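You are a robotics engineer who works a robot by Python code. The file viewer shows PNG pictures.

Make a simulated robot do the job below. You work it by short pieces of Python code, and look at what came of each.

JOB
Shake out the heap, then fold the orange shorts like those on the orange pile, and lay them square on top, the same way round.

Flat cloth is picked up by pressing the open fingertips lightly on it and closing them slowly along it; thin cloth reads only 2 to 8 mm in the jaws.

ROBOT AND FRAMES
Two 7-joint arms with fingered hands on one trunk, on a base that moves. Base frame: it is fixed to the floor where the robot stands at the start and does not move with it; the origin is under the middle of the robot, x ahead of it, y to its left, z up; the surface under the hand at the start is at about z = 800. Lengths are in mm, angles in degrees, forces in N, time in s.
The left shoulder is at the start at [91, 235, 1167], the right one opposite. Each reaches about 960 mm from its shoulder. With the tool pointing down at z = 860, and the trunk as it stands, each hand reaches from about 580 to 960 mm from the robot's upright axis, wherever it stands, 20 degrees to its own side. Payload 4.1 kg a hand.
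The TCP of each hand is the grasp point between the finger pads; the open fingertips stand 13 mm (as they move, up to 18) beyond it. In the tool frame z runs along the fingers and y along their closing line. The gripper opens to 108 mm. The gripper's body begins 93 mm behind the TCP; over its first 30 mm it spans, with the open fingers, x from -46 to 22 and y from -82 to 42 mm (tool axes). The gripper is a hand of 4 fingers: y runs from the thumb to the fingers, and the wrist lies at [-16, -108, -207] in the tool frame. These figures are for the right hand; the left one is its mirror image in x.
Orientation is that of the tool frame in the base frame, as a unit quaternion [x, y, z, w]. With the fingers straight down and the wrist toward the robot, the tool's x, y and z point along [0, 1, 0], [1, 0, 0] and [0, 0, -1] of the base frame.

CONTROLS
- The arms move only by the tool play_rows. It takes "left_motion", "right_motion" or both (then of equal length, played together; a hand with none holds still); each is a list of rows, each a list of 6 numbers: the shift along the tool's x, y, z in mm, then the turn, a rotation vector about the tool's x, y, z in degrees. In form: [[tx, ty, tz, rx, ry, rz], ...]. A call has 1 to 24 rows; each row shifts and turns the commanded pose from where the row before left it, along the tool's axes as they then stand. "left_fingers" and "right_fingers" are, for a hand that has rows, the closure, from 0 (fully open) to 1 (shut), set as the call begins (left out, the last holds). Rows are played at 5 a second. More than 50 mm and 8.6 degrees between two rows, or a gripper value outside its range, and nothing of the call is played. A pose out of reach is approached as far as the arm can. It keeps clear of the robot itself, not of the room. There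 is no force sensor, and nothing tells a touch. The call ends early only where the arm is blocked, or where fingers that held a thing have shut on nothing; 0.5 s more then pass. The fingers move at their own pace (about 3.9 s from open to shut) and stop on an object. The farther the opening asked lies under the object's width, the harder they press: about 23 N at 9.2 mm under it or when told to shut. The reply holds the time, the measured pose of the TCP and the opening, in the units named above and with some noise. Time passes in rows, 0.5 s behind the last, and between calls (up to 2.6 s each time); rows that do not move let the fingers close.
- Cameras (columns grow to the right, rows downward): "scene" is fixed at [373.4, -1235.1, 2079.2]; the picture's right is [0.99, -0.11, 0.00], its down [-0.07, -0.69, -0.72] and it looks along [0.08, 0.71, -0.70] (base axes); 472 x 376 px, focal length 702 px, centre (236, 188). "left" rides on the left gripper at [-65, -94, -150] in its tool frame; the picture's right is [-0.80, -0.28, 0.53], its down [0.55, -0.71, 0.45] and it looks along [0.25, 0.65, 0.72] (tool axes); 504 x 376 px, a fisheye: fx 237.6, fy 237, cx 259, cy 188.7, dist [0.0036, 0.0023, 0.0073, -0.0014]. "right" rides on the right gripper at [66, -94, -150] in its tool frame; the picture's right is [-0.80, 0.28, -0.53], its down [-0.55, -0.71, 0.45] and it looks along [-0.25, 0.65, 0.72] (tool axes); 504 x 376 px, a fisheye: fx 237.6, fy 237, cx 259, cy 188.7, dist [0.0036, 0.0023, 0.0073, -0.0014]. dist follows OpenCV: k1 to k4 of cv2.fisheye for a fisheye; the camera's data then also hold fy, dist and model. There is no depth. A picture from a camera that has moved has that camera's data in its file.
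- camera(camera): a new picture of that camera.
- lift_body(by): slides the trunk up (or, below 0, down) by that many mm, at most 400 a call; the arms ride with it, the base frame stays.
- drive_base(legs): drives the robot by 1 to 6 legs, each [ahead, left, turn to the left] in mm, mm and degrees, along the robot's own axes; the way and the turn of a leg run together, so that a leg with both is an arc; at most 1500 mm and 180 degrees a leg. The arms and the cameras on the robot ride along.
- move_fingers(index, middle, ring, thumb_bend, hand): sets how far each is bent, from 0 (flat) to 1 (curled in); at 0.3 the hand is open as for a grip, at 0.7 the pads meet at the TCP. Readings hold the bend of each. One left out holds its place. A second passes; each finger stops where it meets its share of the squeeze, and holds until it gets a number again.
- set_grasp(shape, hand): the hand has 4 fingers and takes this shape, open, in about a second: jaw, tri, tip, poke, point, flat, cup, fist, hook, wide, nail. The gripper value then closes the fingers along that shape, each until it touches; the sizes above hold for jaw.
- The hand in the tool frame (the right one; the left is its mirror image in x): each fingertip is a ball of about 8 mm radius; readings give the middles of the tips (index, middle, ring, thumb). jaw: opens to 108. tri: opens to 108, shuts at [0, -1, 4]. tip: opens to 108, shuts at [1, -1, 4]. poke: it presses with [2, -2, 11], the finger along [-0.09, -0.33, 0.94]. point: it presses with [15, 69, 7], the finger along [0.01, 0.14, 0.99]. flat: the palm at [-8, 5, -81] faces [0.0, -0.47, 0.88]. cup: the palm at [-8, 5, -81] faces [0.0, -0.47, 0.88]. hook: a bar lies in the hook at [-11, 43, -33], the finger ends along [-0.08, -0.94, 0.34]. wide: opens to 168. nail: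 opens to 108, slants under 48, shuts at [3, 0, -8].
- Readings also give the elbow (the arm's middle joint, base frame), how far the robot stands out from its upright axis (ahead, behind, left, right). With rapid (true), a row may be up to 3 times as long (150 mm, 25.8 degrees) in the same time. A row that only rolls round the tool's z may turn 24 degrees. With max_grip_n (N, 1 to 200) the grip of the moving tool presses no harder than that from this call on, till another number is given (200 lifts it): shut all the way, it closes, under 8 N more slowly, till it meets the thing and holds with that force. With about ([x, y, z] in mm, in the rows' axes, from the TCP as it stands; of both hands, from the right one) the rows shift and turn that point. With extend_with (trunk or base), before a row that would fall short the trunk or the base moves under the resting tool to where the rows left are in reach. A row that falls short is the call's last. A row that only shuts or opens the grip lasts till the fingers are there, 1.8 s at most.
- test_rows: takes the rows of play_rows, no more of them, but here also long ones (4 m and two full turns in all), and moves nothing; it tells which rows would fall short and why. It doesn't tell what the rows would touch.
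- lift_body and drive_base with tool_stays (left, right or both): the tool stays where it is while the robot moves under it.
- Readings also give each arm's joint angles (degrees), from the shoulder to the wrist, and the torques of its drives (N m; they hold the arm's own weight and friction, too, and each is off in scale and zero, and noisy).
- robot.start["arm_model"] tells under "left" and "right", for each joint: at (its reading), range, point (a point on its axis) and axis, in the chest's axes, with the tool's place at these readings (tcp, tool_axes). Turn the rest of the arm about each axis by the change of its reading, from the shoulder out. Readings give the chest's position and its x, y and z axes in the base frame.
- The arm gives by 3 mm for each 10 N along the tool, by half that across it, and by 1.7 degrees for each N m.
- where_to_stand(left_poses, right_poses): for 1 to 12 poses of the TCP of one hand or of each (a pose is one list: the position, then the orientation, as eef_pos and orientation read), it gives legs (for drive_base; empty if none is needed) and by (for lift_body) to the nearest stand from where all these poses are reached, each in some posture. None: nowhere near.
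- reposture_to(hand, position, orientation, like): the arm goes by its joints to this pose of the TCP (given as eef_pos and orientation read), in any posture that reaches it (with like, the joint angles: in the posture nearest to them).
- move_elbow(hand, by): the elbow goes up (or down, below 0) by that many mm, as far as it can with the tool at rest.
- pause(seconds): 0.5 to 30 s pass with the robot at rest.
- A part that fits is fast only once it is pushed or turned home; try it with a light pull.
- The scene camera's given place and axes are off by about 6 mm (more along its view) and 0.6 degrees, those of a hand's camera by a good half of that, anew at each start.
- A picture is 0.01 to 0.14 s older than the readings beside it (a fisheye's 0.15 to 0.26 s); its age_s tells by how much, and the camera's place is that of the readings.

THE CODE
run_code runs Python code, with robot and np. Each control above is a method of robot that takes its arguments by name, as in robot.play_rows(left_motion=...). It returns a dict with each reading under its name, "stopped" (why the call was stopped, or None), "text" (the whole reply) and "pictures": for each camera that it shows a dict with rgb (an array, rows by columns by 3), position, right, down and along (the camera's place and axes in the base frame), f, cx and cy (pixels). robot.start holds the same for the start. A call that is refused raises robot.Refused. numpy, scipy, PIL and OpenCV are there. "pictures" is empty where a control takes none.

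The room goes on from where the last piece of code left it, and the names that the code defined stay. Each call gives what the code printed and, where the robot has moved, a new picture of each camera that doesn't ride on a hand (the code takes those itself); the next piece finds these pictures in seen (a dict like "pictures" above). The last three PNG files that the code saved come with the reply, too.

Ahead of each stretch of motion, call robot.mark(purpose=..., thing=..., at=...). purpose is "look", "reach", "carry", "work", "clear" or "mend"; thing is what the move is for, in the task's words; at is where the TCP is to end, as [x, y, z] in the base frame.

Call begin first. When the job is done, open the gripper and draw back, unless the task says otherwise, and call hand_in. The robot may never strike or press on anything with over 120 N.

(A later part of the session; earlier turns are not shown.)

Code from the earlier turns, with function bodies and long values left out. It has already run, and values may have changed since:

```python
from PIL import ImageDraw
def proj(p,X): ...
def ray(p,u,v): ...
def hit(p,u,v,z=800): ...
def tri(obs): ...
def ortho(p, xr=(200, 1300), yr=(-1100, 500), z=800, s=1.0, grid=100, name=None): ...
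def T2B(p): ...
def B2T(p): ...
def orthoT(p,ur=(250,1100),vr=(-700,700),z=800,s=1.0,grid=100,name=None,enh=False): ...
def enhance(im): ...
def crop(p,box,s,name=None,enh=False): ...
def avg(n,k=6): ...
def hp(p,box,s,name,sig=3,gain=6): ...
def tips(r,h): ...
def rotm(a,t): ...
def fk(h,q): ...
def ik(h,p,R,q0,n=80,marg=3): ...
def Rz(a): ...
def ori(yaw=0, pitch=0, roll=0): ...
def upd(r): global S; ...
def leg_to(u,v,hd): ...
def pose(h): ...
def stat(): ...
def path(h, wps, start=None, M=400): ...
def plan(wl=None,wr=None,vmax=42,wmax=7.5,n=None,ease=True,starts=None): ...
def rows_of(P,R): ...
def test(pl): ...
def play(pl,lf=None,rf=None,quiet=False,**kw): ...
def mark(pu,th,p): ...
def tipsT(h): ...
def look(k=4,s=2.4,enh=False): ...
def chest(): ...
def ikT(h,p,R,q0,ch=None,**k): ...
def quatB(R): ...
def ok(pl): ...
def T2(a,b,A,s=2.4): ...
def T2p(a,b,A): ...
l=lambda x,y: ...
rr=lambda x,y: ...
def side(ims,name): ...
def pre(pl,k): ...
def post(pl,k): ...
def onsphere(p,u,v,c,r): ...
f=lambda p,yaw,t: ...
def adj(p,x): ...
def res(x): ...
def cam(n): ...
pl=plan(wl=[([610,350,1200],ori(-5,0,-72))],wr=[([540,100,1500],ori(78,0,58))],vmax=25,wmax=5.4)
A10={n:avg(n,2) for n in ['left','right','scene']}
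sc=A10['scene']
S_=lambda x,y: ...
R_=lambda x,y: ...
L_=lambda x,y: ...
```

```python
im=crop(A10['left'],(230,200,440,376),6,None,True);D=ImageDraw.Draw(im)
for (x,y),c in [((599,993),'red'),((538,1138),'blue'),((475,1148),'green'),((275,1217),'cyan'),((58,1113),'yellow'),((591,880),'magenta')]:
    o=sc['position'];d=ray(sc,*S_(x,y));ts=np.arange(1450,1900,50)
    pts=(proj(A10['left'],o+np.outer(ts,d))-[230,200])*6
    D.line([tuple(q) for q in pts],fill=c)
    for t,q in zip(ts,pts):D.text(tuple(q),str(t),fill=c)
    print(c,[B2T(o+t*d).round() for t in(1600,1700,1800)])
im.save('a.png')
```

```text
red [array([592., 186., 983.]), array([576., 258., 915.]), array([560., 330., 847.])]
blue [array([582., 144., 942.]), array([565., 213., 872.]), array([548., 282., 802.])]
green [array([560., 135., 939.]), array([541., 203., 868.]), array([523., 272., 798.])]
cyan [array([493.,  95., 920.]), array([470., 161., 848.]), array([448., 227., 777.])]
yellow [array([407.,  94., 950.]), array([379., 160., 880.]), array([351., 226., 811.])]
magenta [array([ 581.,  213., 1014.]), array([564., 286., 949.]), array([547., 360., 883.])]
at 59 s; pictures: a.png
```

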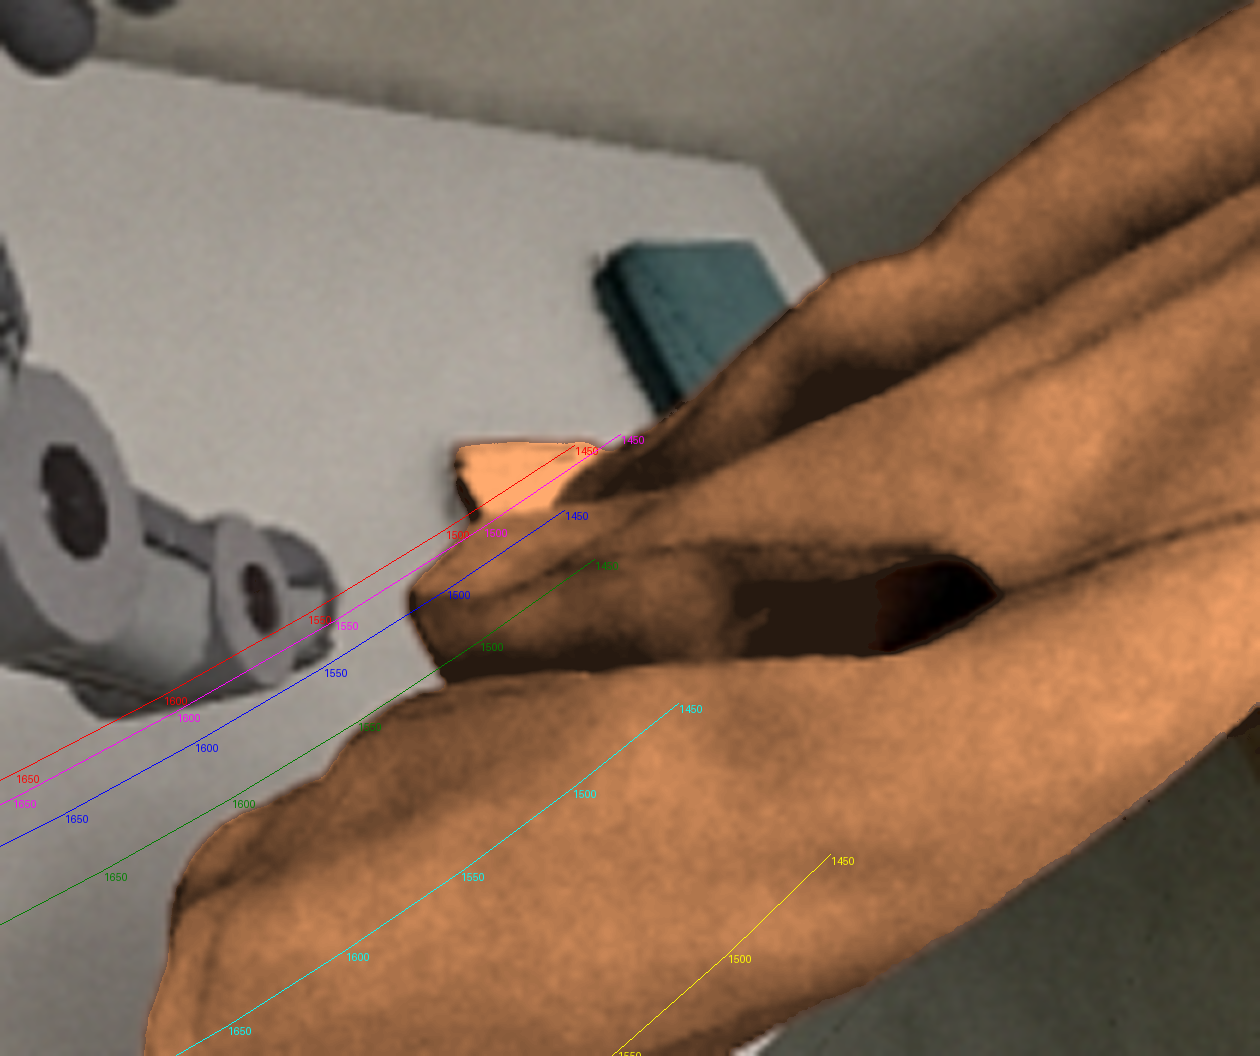

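```python
pl=plan(wl=[([690,200,1040],ori(-45,0,-80))],vmax=35)
if ok(pl):
    mark('reach','hem corner of the orange shorts',[690,200,1040]);play(pl)
A11=look(2,enh=True)
```

```text
TEST: left hand would fall short: row 7, 8 (row 7: the arm is stretched; short by 4.0 mm and 1.0 degrees; the last pose is in reach with the trunk moved by -100.0 mm; with extend_with the robot looks for a place from which the rows are in reach)
left fingertips at the last pose, as now bent (base frame): [[721.0, -148.0, 1047.0], [724.0, -148.0, 1029.0], [731.0, -145.0, 1012.0], [692.0, -61.0, 1035.0]]
at 59 s; pictures: scene, a.png, b.png, c.png
```

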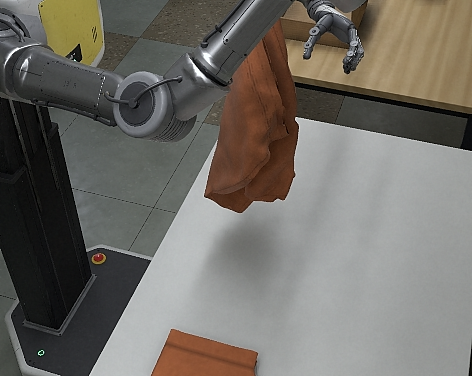

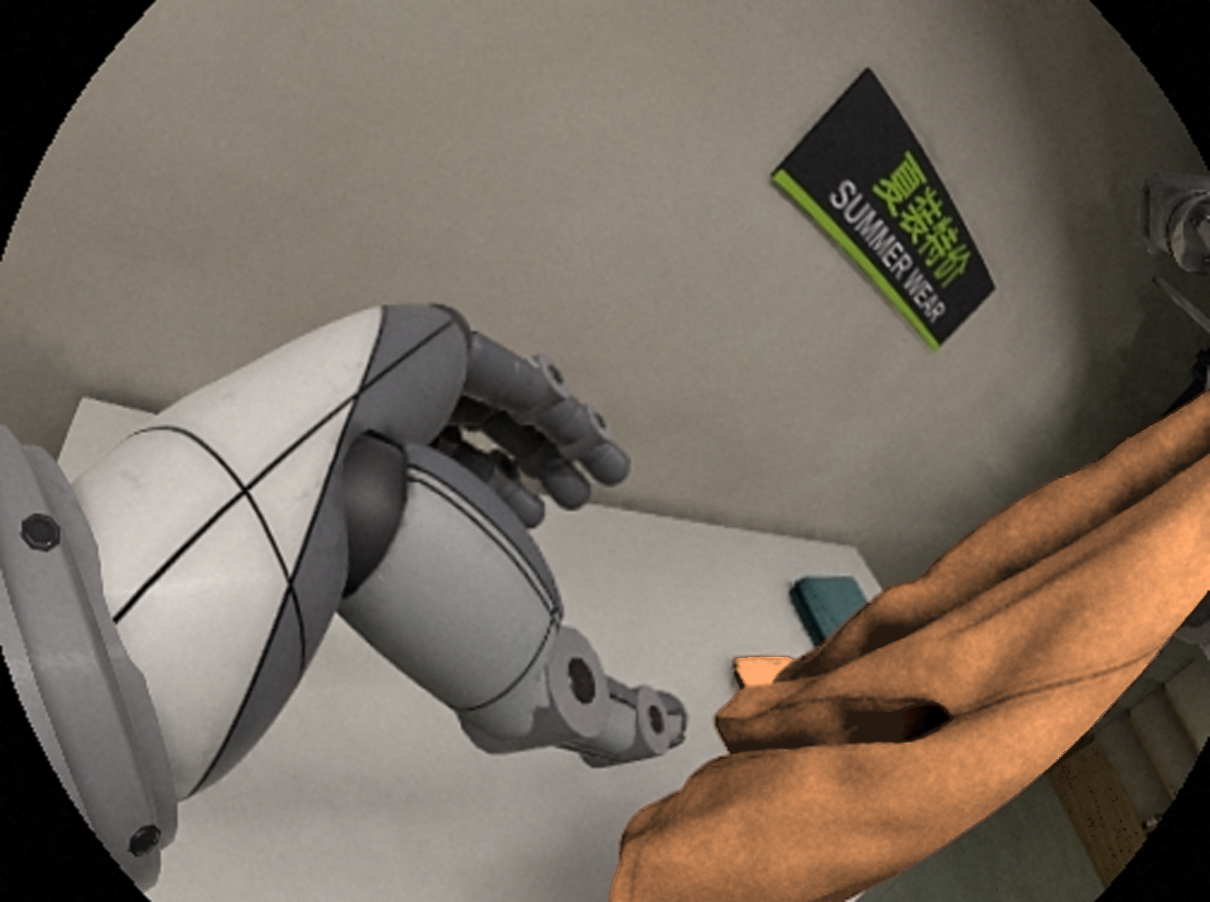

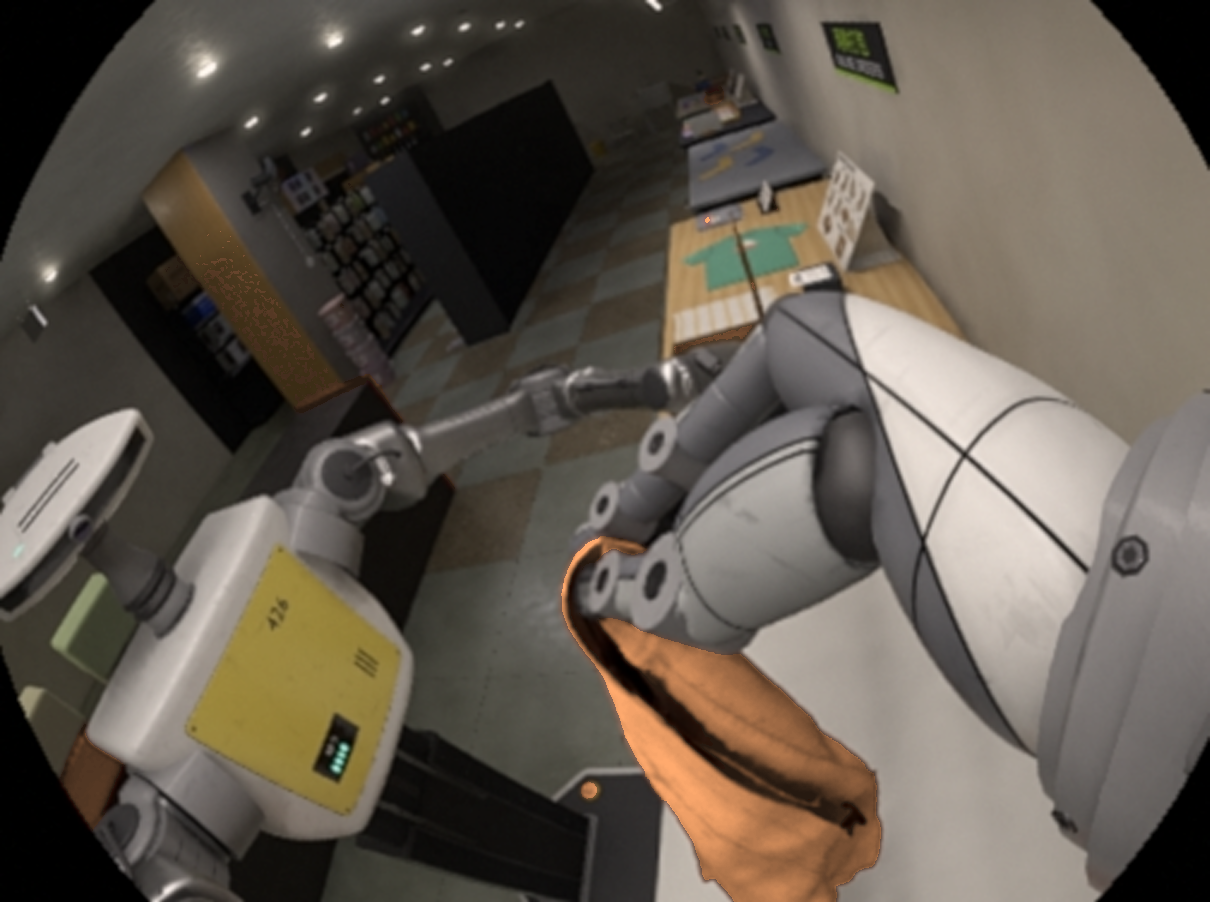

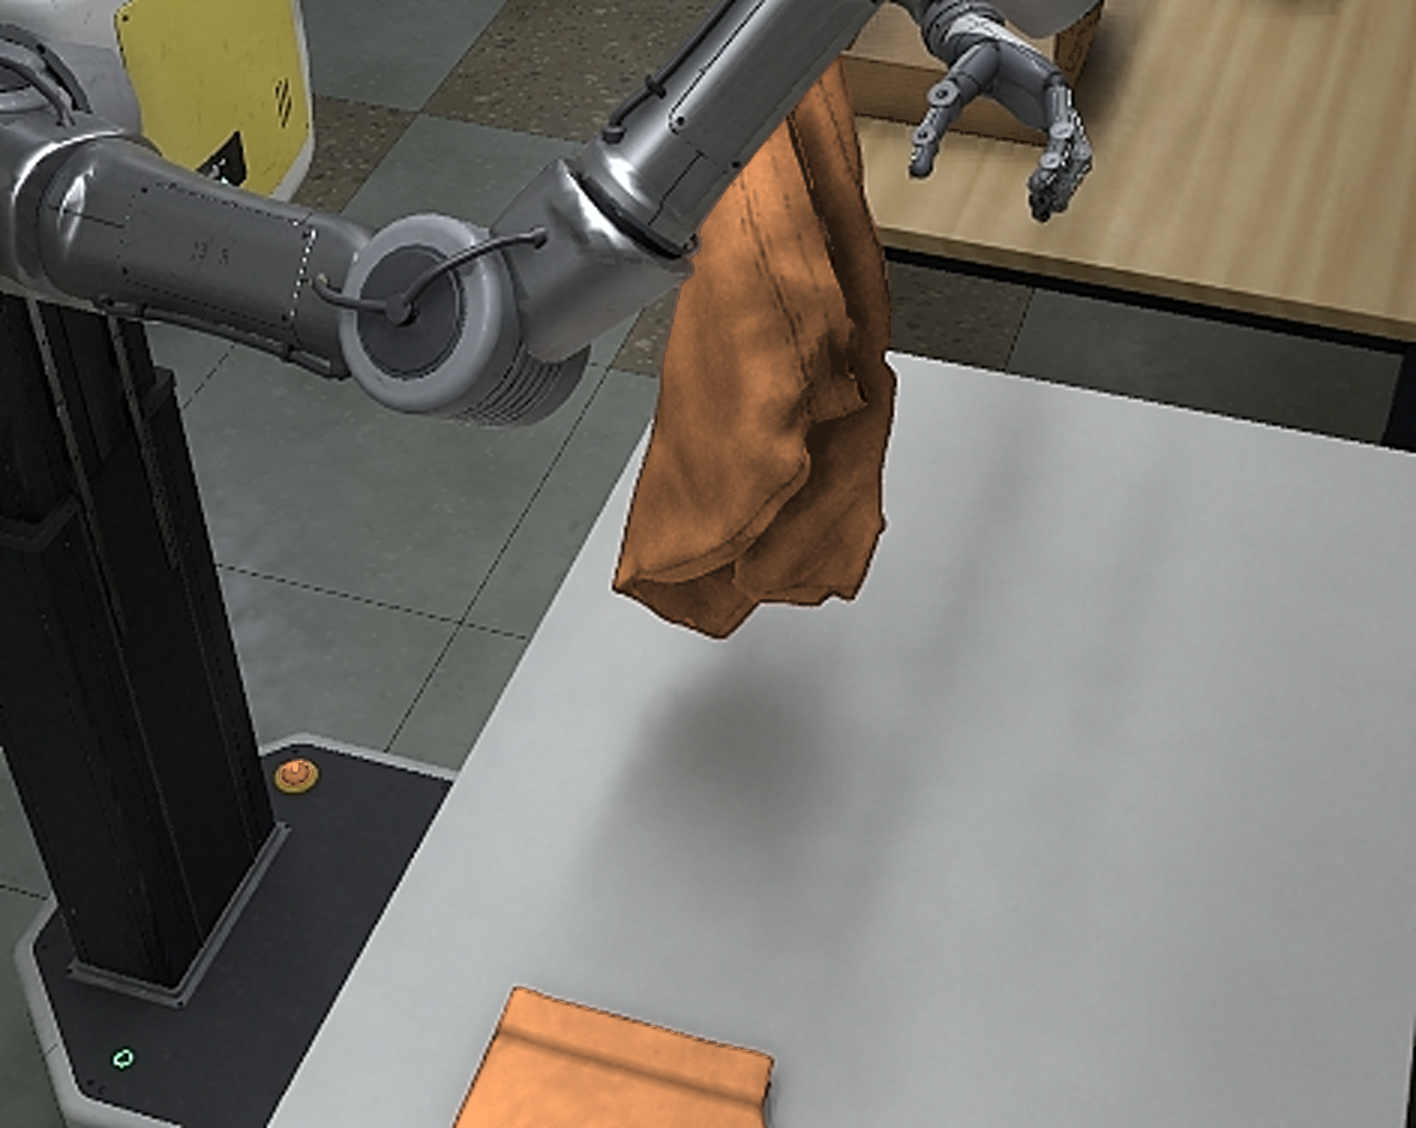

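```python
pl=plan(wl=[([640,215,1050],ori(-25,0,-72))],vmax=35)
if ok(pl):
    mark('reach','hem corner of the orange shorts',[640,215,1050]);play(pl)
A11={n:avg(n,2) for n in ['left','right','scene']}
crop(A11['left'],(200,60,504,376),4,'a.png',True)
crop(A11['scene'],(195,40,355,220),6,'c.png',True)
```

```text
t 61.4 stopped None base [-21. 153.] 0.3 chest z 1352.0
left [ 639.5  215.2 1049.9] z [-0.4  -0.86 -0.31] y [ 0.91 -0.42  0.  ] w 76.1 q [36.1, 33.9, -27.9, 84.8, 108.1, -52.5, 15.6] elb [ 301.  569. 1114.]
right [ 540.6   99.9 1500.7] z [-0.83  0.18 -0.53] y [0.21 0.98 0.  ] w 0.0 q [86.3, 36.3, -22.1, 67.2, 137.6, -105.7, 23.4] elb [ 441. -184. 1411.]
at 64 s; pictures: scene, a.png, c.png
```

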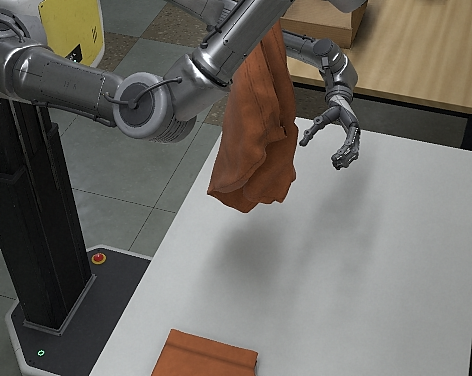

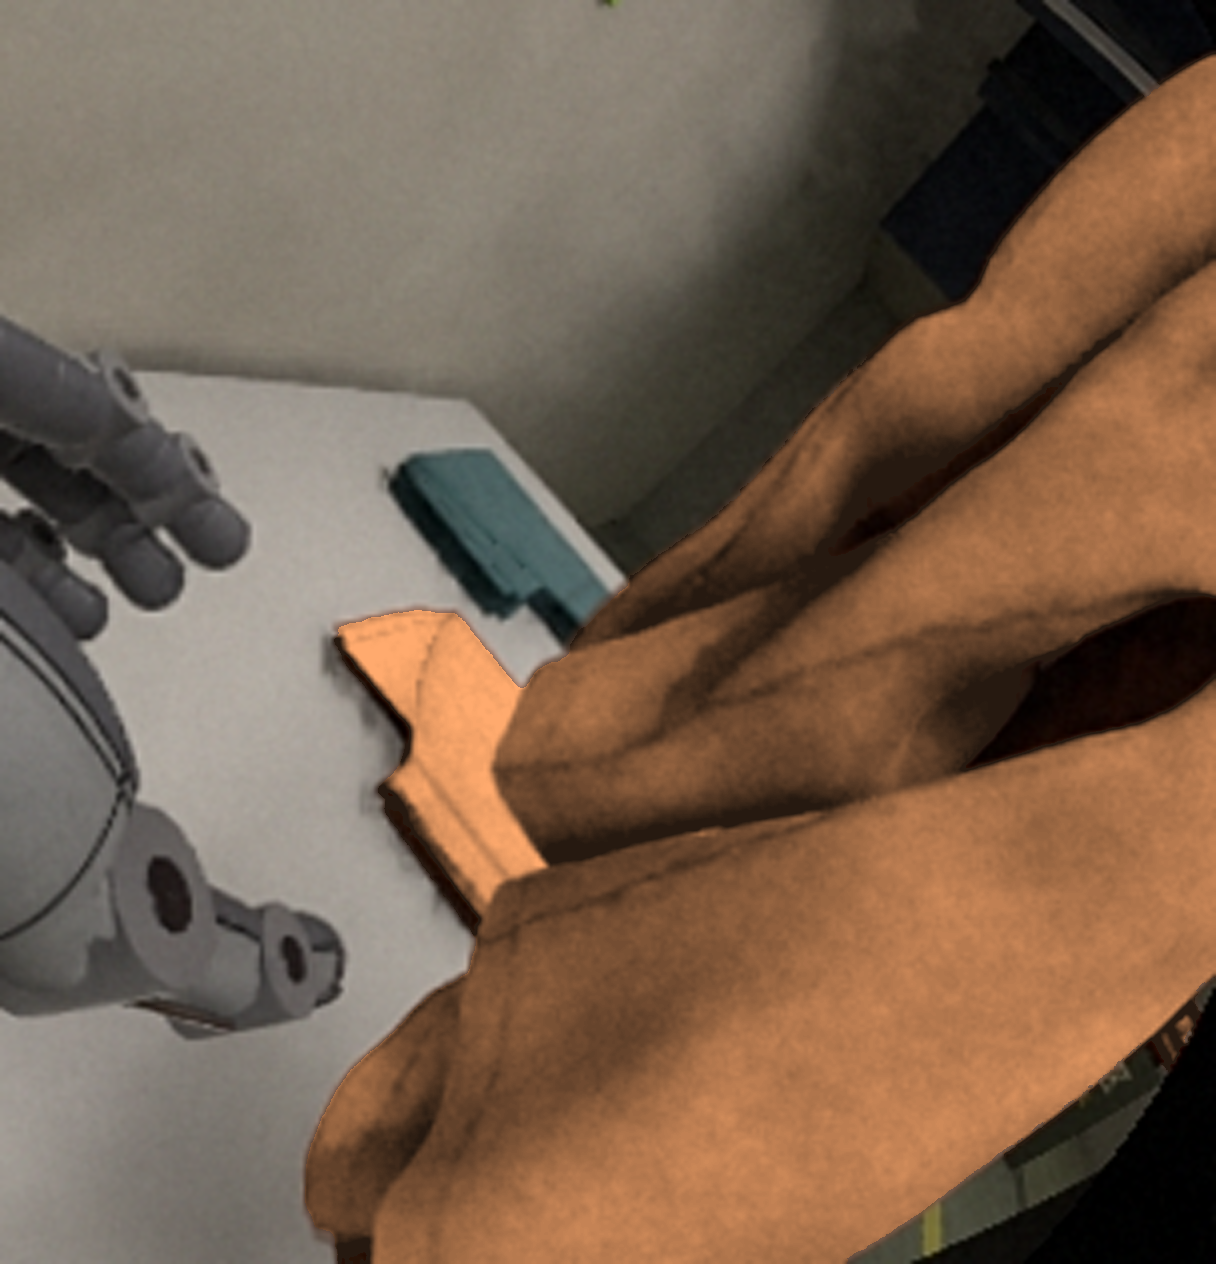

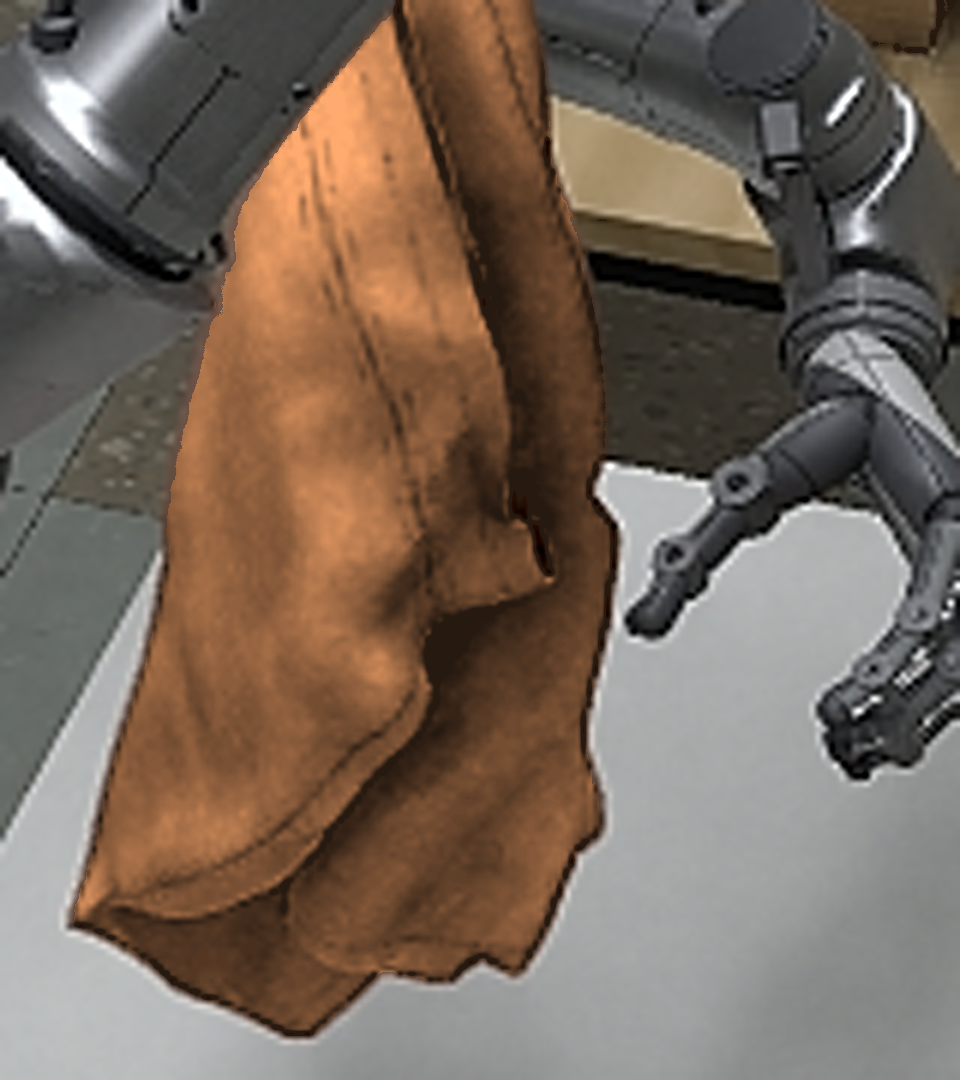

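```python
L1=lambda x,y:(200+x/4-.5,60+y/4-.5);L0=lambda x,y:(230+x/6-.5,200+y/6-.5);S1=lambda x,y:(195+x/6-.5,40+y/6-.5)
for nm,o in [('inner',[(A10['left'],*L0(410,595)),(A11['left'],*L1(497,768))]),('hem2',[(A10['left'],*L0(472,520)),(A11['left'],*L1(535,670))]),('notch',[(A10['left'],*L0(920,243)),(A11['left'],*L1(968,300))]),
  ('a',[(A11['scene'],*S1(603,828)),(A11['left'],*L1(535,670))]),('b',[(A11['scene'],*S1(603,828)),(A11['left'],*L1(497,768))]),('c',[(A11['scene'],*S1(520,972)),(A11['left'],*L1(560,660))]),('d',[(A11['scene'],*S1(520,972)),(A11['left'],*L1(497,768))]),('otherleg',[(A10['left'],*L0(445,688)),(A11['left'],*L1(503,880))])]:
    X,e=tri(o);print(nm,B2T(X).round(),np.round(e,1),np.linalg.norm(B2T(X)-pose('right')[0]).round())
print(B2T(A11['left']['position']))
for x,y in[(535,670),(600,610),(700,535),(497,768),(503,880),(550,860),(750,600)]:
    d=B2T(ray(A11['left'],*L1(x,y)));o=B2T(A11['left']['position']);print((x,y),[(o+d*(v-o[1])/d[1]).round() for v in(140,100,60)])
```

```text
inner [ 596.  135. 1044.] [2.5 2.5] 461.0
hem2 [ 610.  117. 1063.] [2.6 2.6] 443.0
notch [ 603.  101. 1219.] [1.4 1.4] 289.0
a [ 613.   99. 1058.] [0.9 0.9] 448.0
b [ 603.  121. 1038.] [6.1 6.1] 467.0
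c [ 606.   34. 1044.] [4. 4.] 466.0
d [ 595.   66. 1012.] [0.1 0.1] 492.0
otherleg [ 566.   95. 1006.] [2.3 2.3] 496.0
[ 606.92352844  365.38597487 1159.1       ]
(535, 670) [array([ 611.,  140., 1074.]), array([ 612.,  100., 1059.]), array([ 613.,   60., 1043.])]
(600, 610) [array([ 612.,  140., 1097.]), array([ 613.,  100., 1085.]), array([ 614.,   60., 1074.])]
(700, 535) [array([ 610.,  140., 1127.]), array([ 610.,  100., 1121.]), array([ 611.,   60., 1115.])]
(497, 768) [array([ 598.,  140., 1049.]), array([ 596.,  100., 1029.]), array([ 594.,   60., 1009.])]
(503, 880) [array([ 572.,  140., 1030.]), array([ 566.,  100., 1007.]), array([560.,  60., 984.])]
(550, 860) [array([ 569.,  140., 1044.]), array([ 563.,  100., 1024.]), array([ 556.,   60., 1004.])]
(750, 600) [array([ 590.,  140., 1126.]), array([ 588.,  100., 1120.]), array([ 585.,   60., 1114.])]
at 64 s; pictures: none, as the robot has not moved
```

```python
pl=plan(wl=[([612,160,1068],ori(-25,0,-72)),([607,90,1072],ori(-25,0,-72))],vmax=25)
if ok(pl):
    mark('reach','leg of the orange shorts',[607,90,1072]);play(pl,lf=0.5)
    crop(cam('left'),(200,60,504,376),3,'b.png',True)
    r=upd(robot.play_rows(left_motion=[[0]*6]*2,left_fingers=1));stat()
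A12={n:avg(n,1) for n in ['left','scene']}
crop(A12['left'],(200,60,504,376),3,'a.png',True)
crop(A12['scene'],(195,40,355,220),5,'c.png',True)
```

```text
t 65.5 stopped None base [-21. 153.] 0.3 chest z 1351.6
left [ 607.4   89.2 1071.4] z [-0.4  -0.86 -0.31] y [ 0.91 -0.42  0.  ] w 54.3 q [38.9, 28.7, -39.5, 95.4, 91.8, -38.8, 34.7] elb [ 319.  530. 1106.]
right [ 540.8   99.2 1500.7] z [-0.83  0.18 -0.53] y [0.21 0.98 0.  ] w 0.0 q [86.4, 36.3, -22.1, 67.1, 137.6, -105.8, 23.4] elb [ 441. -184. 1411.]
t 69.8 stopped None base [-21. 153.] 0.3 chest z 1351.6
left [ 607.3   89.6 1071.3] z [-0.4  -0.86 -0.31] y [ 0.91 -0.42  0.  ] w 0.0 q [38.9, 28.7, -39.5, 95.5, 91.7, -38.8, 34.8] elb [ 319.  531. 1106.]
right [ 540.7   99.3 1500.6] z [-0.83  0.18 -0.53] y [0.21 0.98 0.  ] w 0.0 q [86.4, 36.3, -22.1, 67.1, 137.6, -105.8, 23.4] elb [ 441. -184. 1411.]
at 71 s; pictures: scene, b.png, a.png, c.png
```

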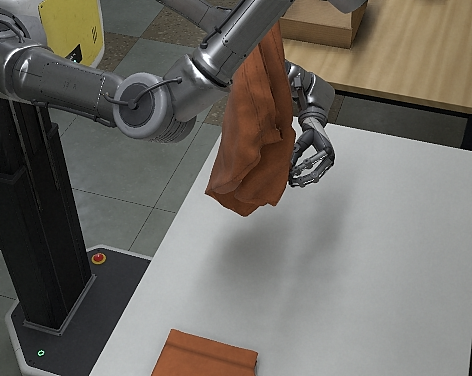

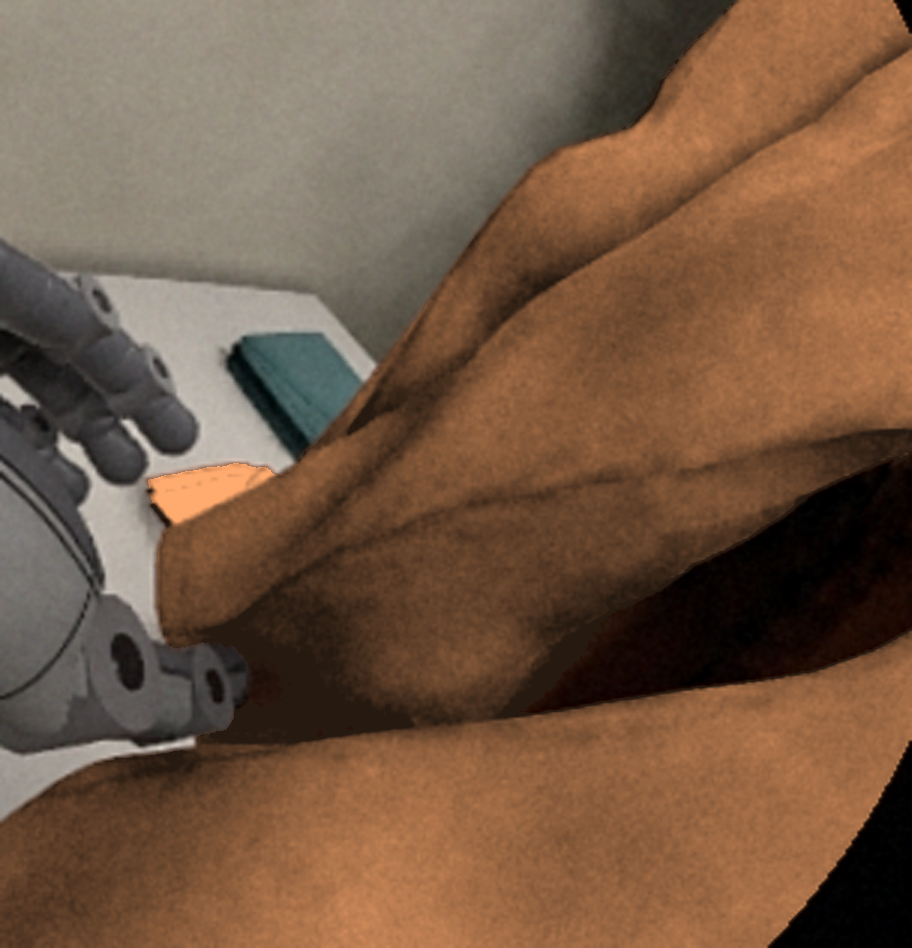

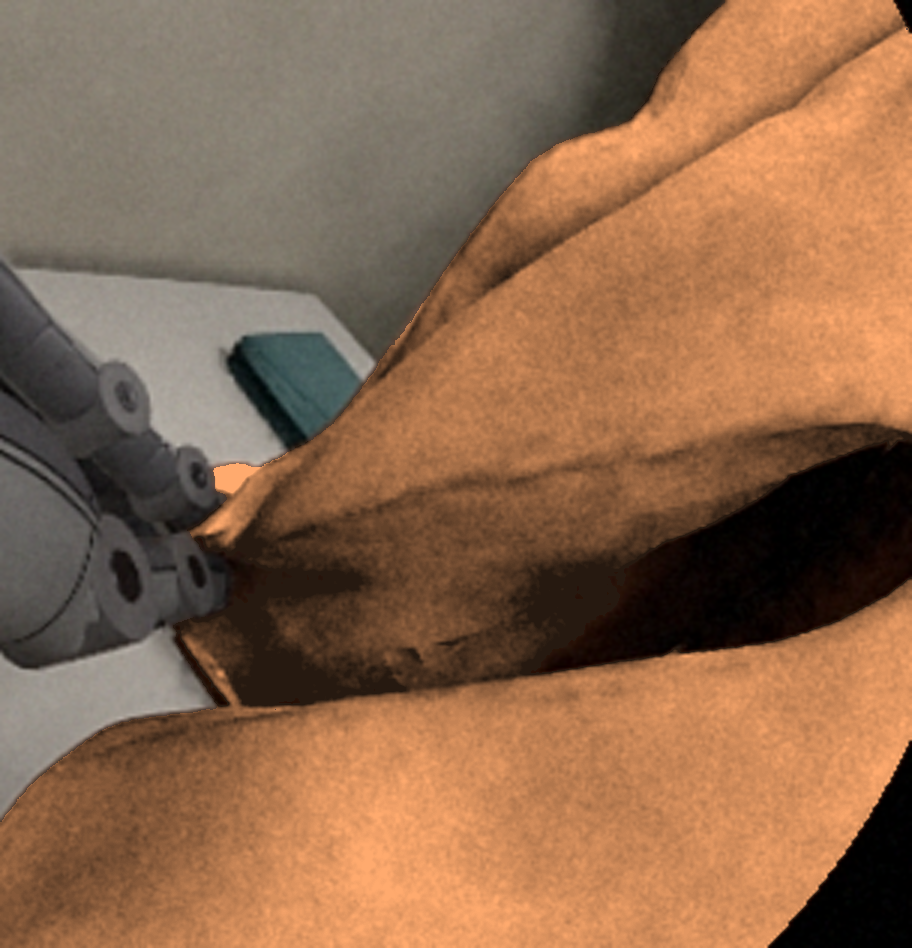

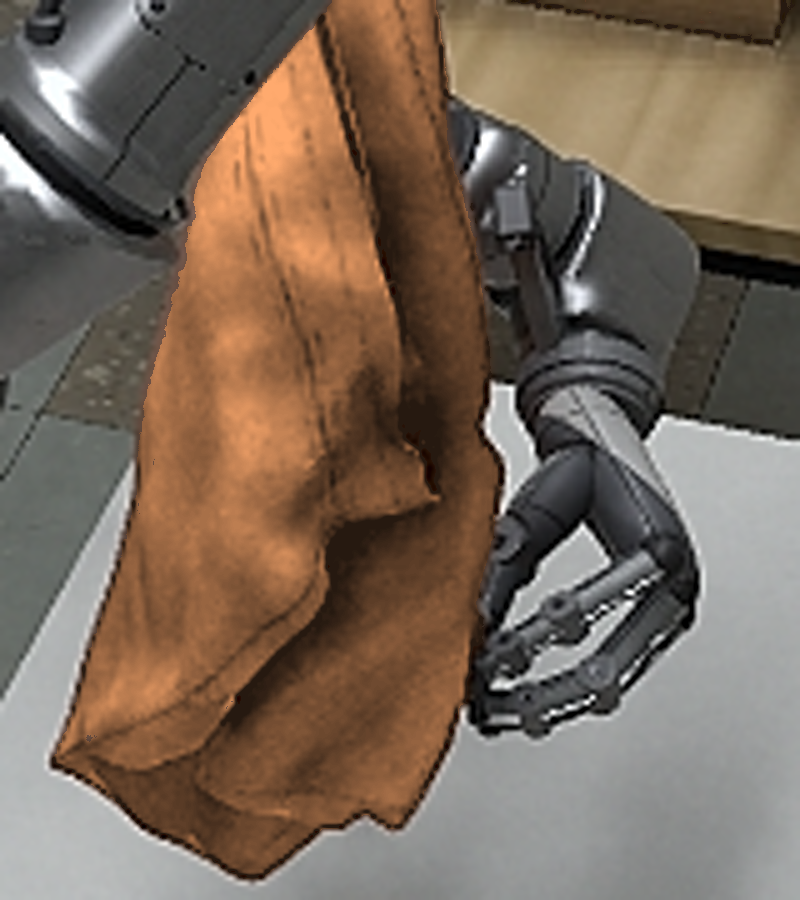

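```python
pl=plan(wl=[([660,290,1130],ori(-22,0,-62)),([740,410,1290],ori(-15,10,-45))],wr=[([620,45,1430],ori(48,5,45)),([740,-10,1300],ori(15,20,30))],vmax=32,wmax=6)
print(np.linalg.norm(pl['left'][0]-pl['right'][0],axis=1).round())
if ok(pl):
    mark('work','the heap (open it out)',[740,410,1290]);play(pl)
A13=look(1,enh=False)
```

```text
[435. 430. 421. 412. 405. 398. 393. 390. 388. 386. 385. 387. 391. 399.
 412. 420.]
t 75.3 stopped None base [-21. 153.] 0.3 chest z 1351.9
left [ 741.2  408.9 1290.4] z [-0.07 -0.71 -0.7 ] y [ 0.95 -0.26  0.17] w 0.0 q [56.1, 56.6, -24.3, 84.1, 100.4, -60.5, 23.3] elb [ 333.  658. 1291.]
right [ 739.3   -8.9 1299.7] z [ 0.15  0.56 -0.81] y [0.91 0.24 0.34] w 0.0 q [57.4, 56.2, -34.5, 102.8, 70.6, -49.9, 43.3] elb [ 346. -340. 1291.]
at 77 s; pictures: scene, a.png, b.png, c.png
```

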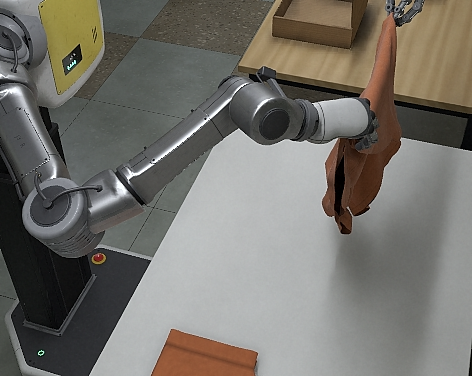

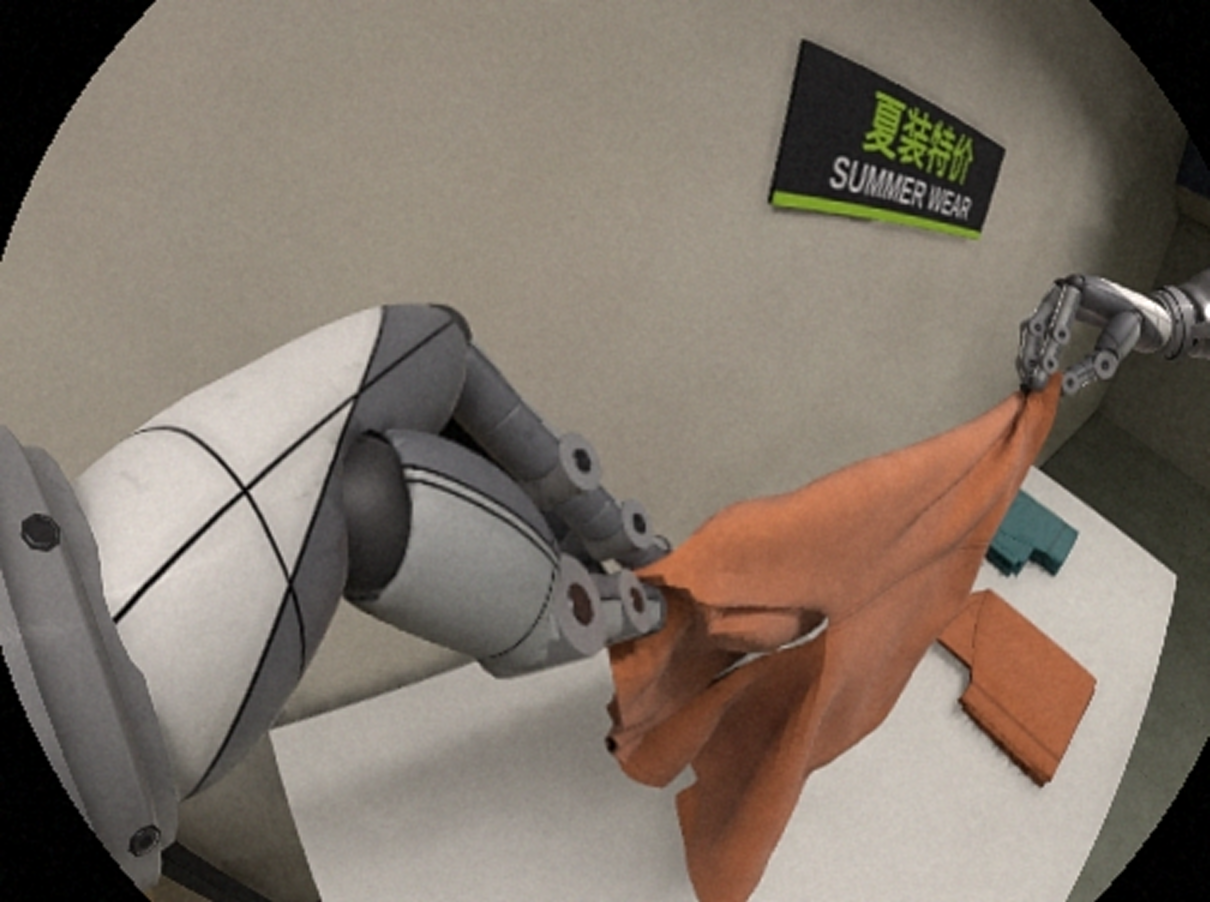

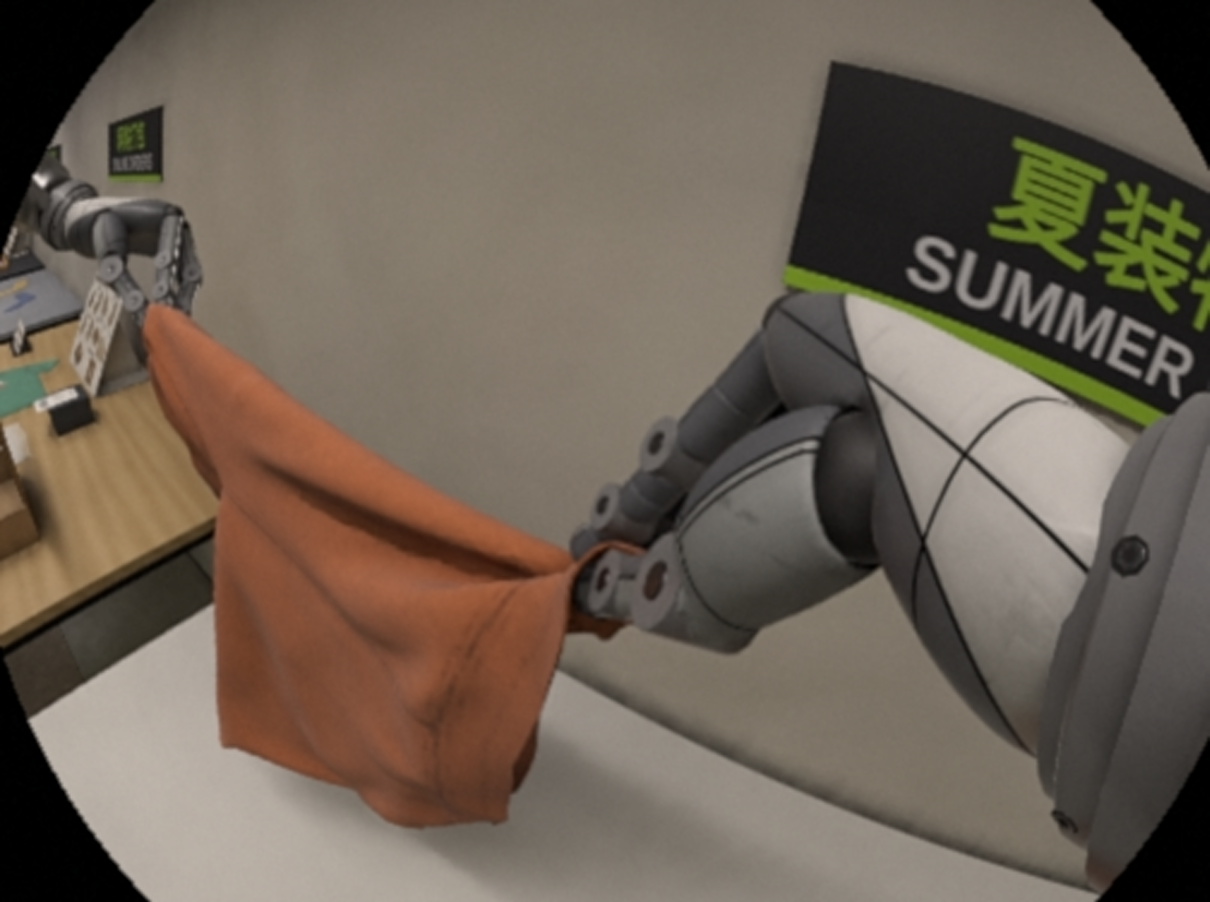

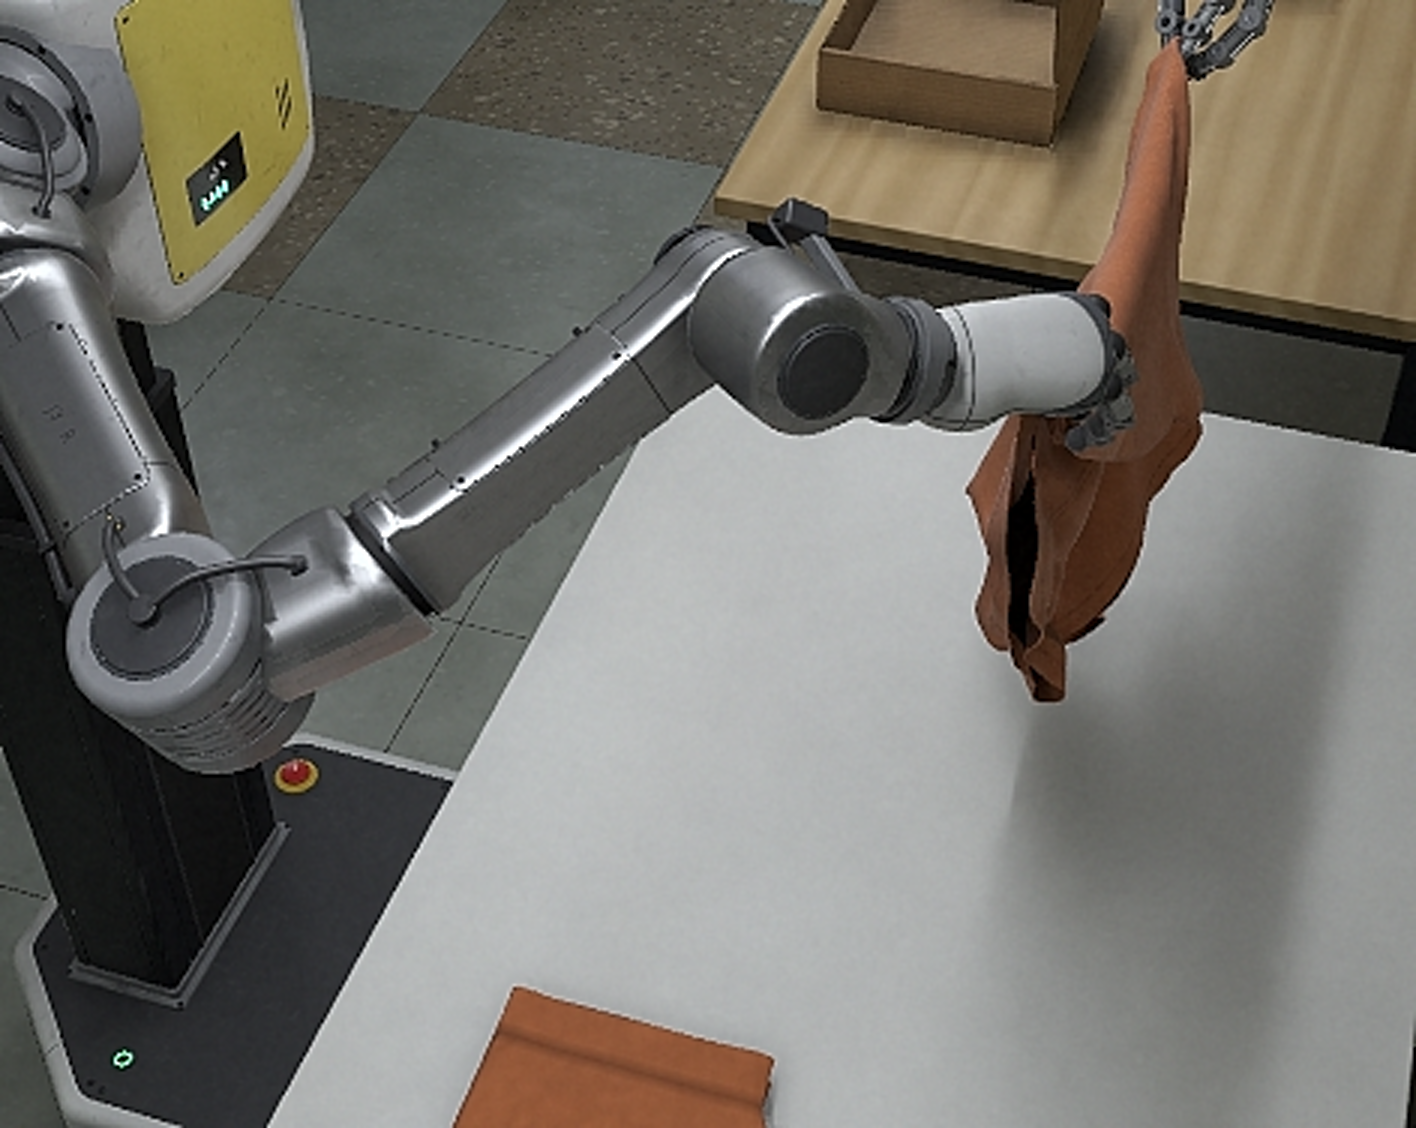

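```python
mark('work','the heap (lay it open on the table)',[740,409,1190])
r=upd(robot.lift_body(by=-100))
pl=plan(wl=[([725,410,1095],ori(-15,10,-45)),([600,410,965],ori(-18,8,-42)),([450,410,870],ori(-25,5,-35))],wr=[([725,-10,1100],ori(15,20,30)),([600,-10,965],ori(15,15,25)),([440,-10,860],ori(20,10,15))],vmax=36)
if ok(pl):
    mark('work','the heap (lay it open on the table)',[450,410,870]);play(pl)
A14=look(2)
```

```text
t 83.0 stopped None base [-21. 153.] 0.3 chest z 1251.9
left [450.6 410.3 869.4] z [-0.18 -0.55 -0.82] y [ 0.9  -0.42  0.09] w 0.0 q [3.9, 66.1, -26.9, 124.1, 80.9, -36.5, 15.7] elb [  94.  737. 1087.]
right [441.  -10.  859.3] z [ 0.07  0.3  -0.95] y [0.93 0.34 0.18] w 0.0 q [4.2, 52.2, -43.7, 135.4, 13.4, -51.6, 52.9] elb [ 102. -373. 1003.]
at 84 s; pictures: scene, a.png, b.png, c.png
```

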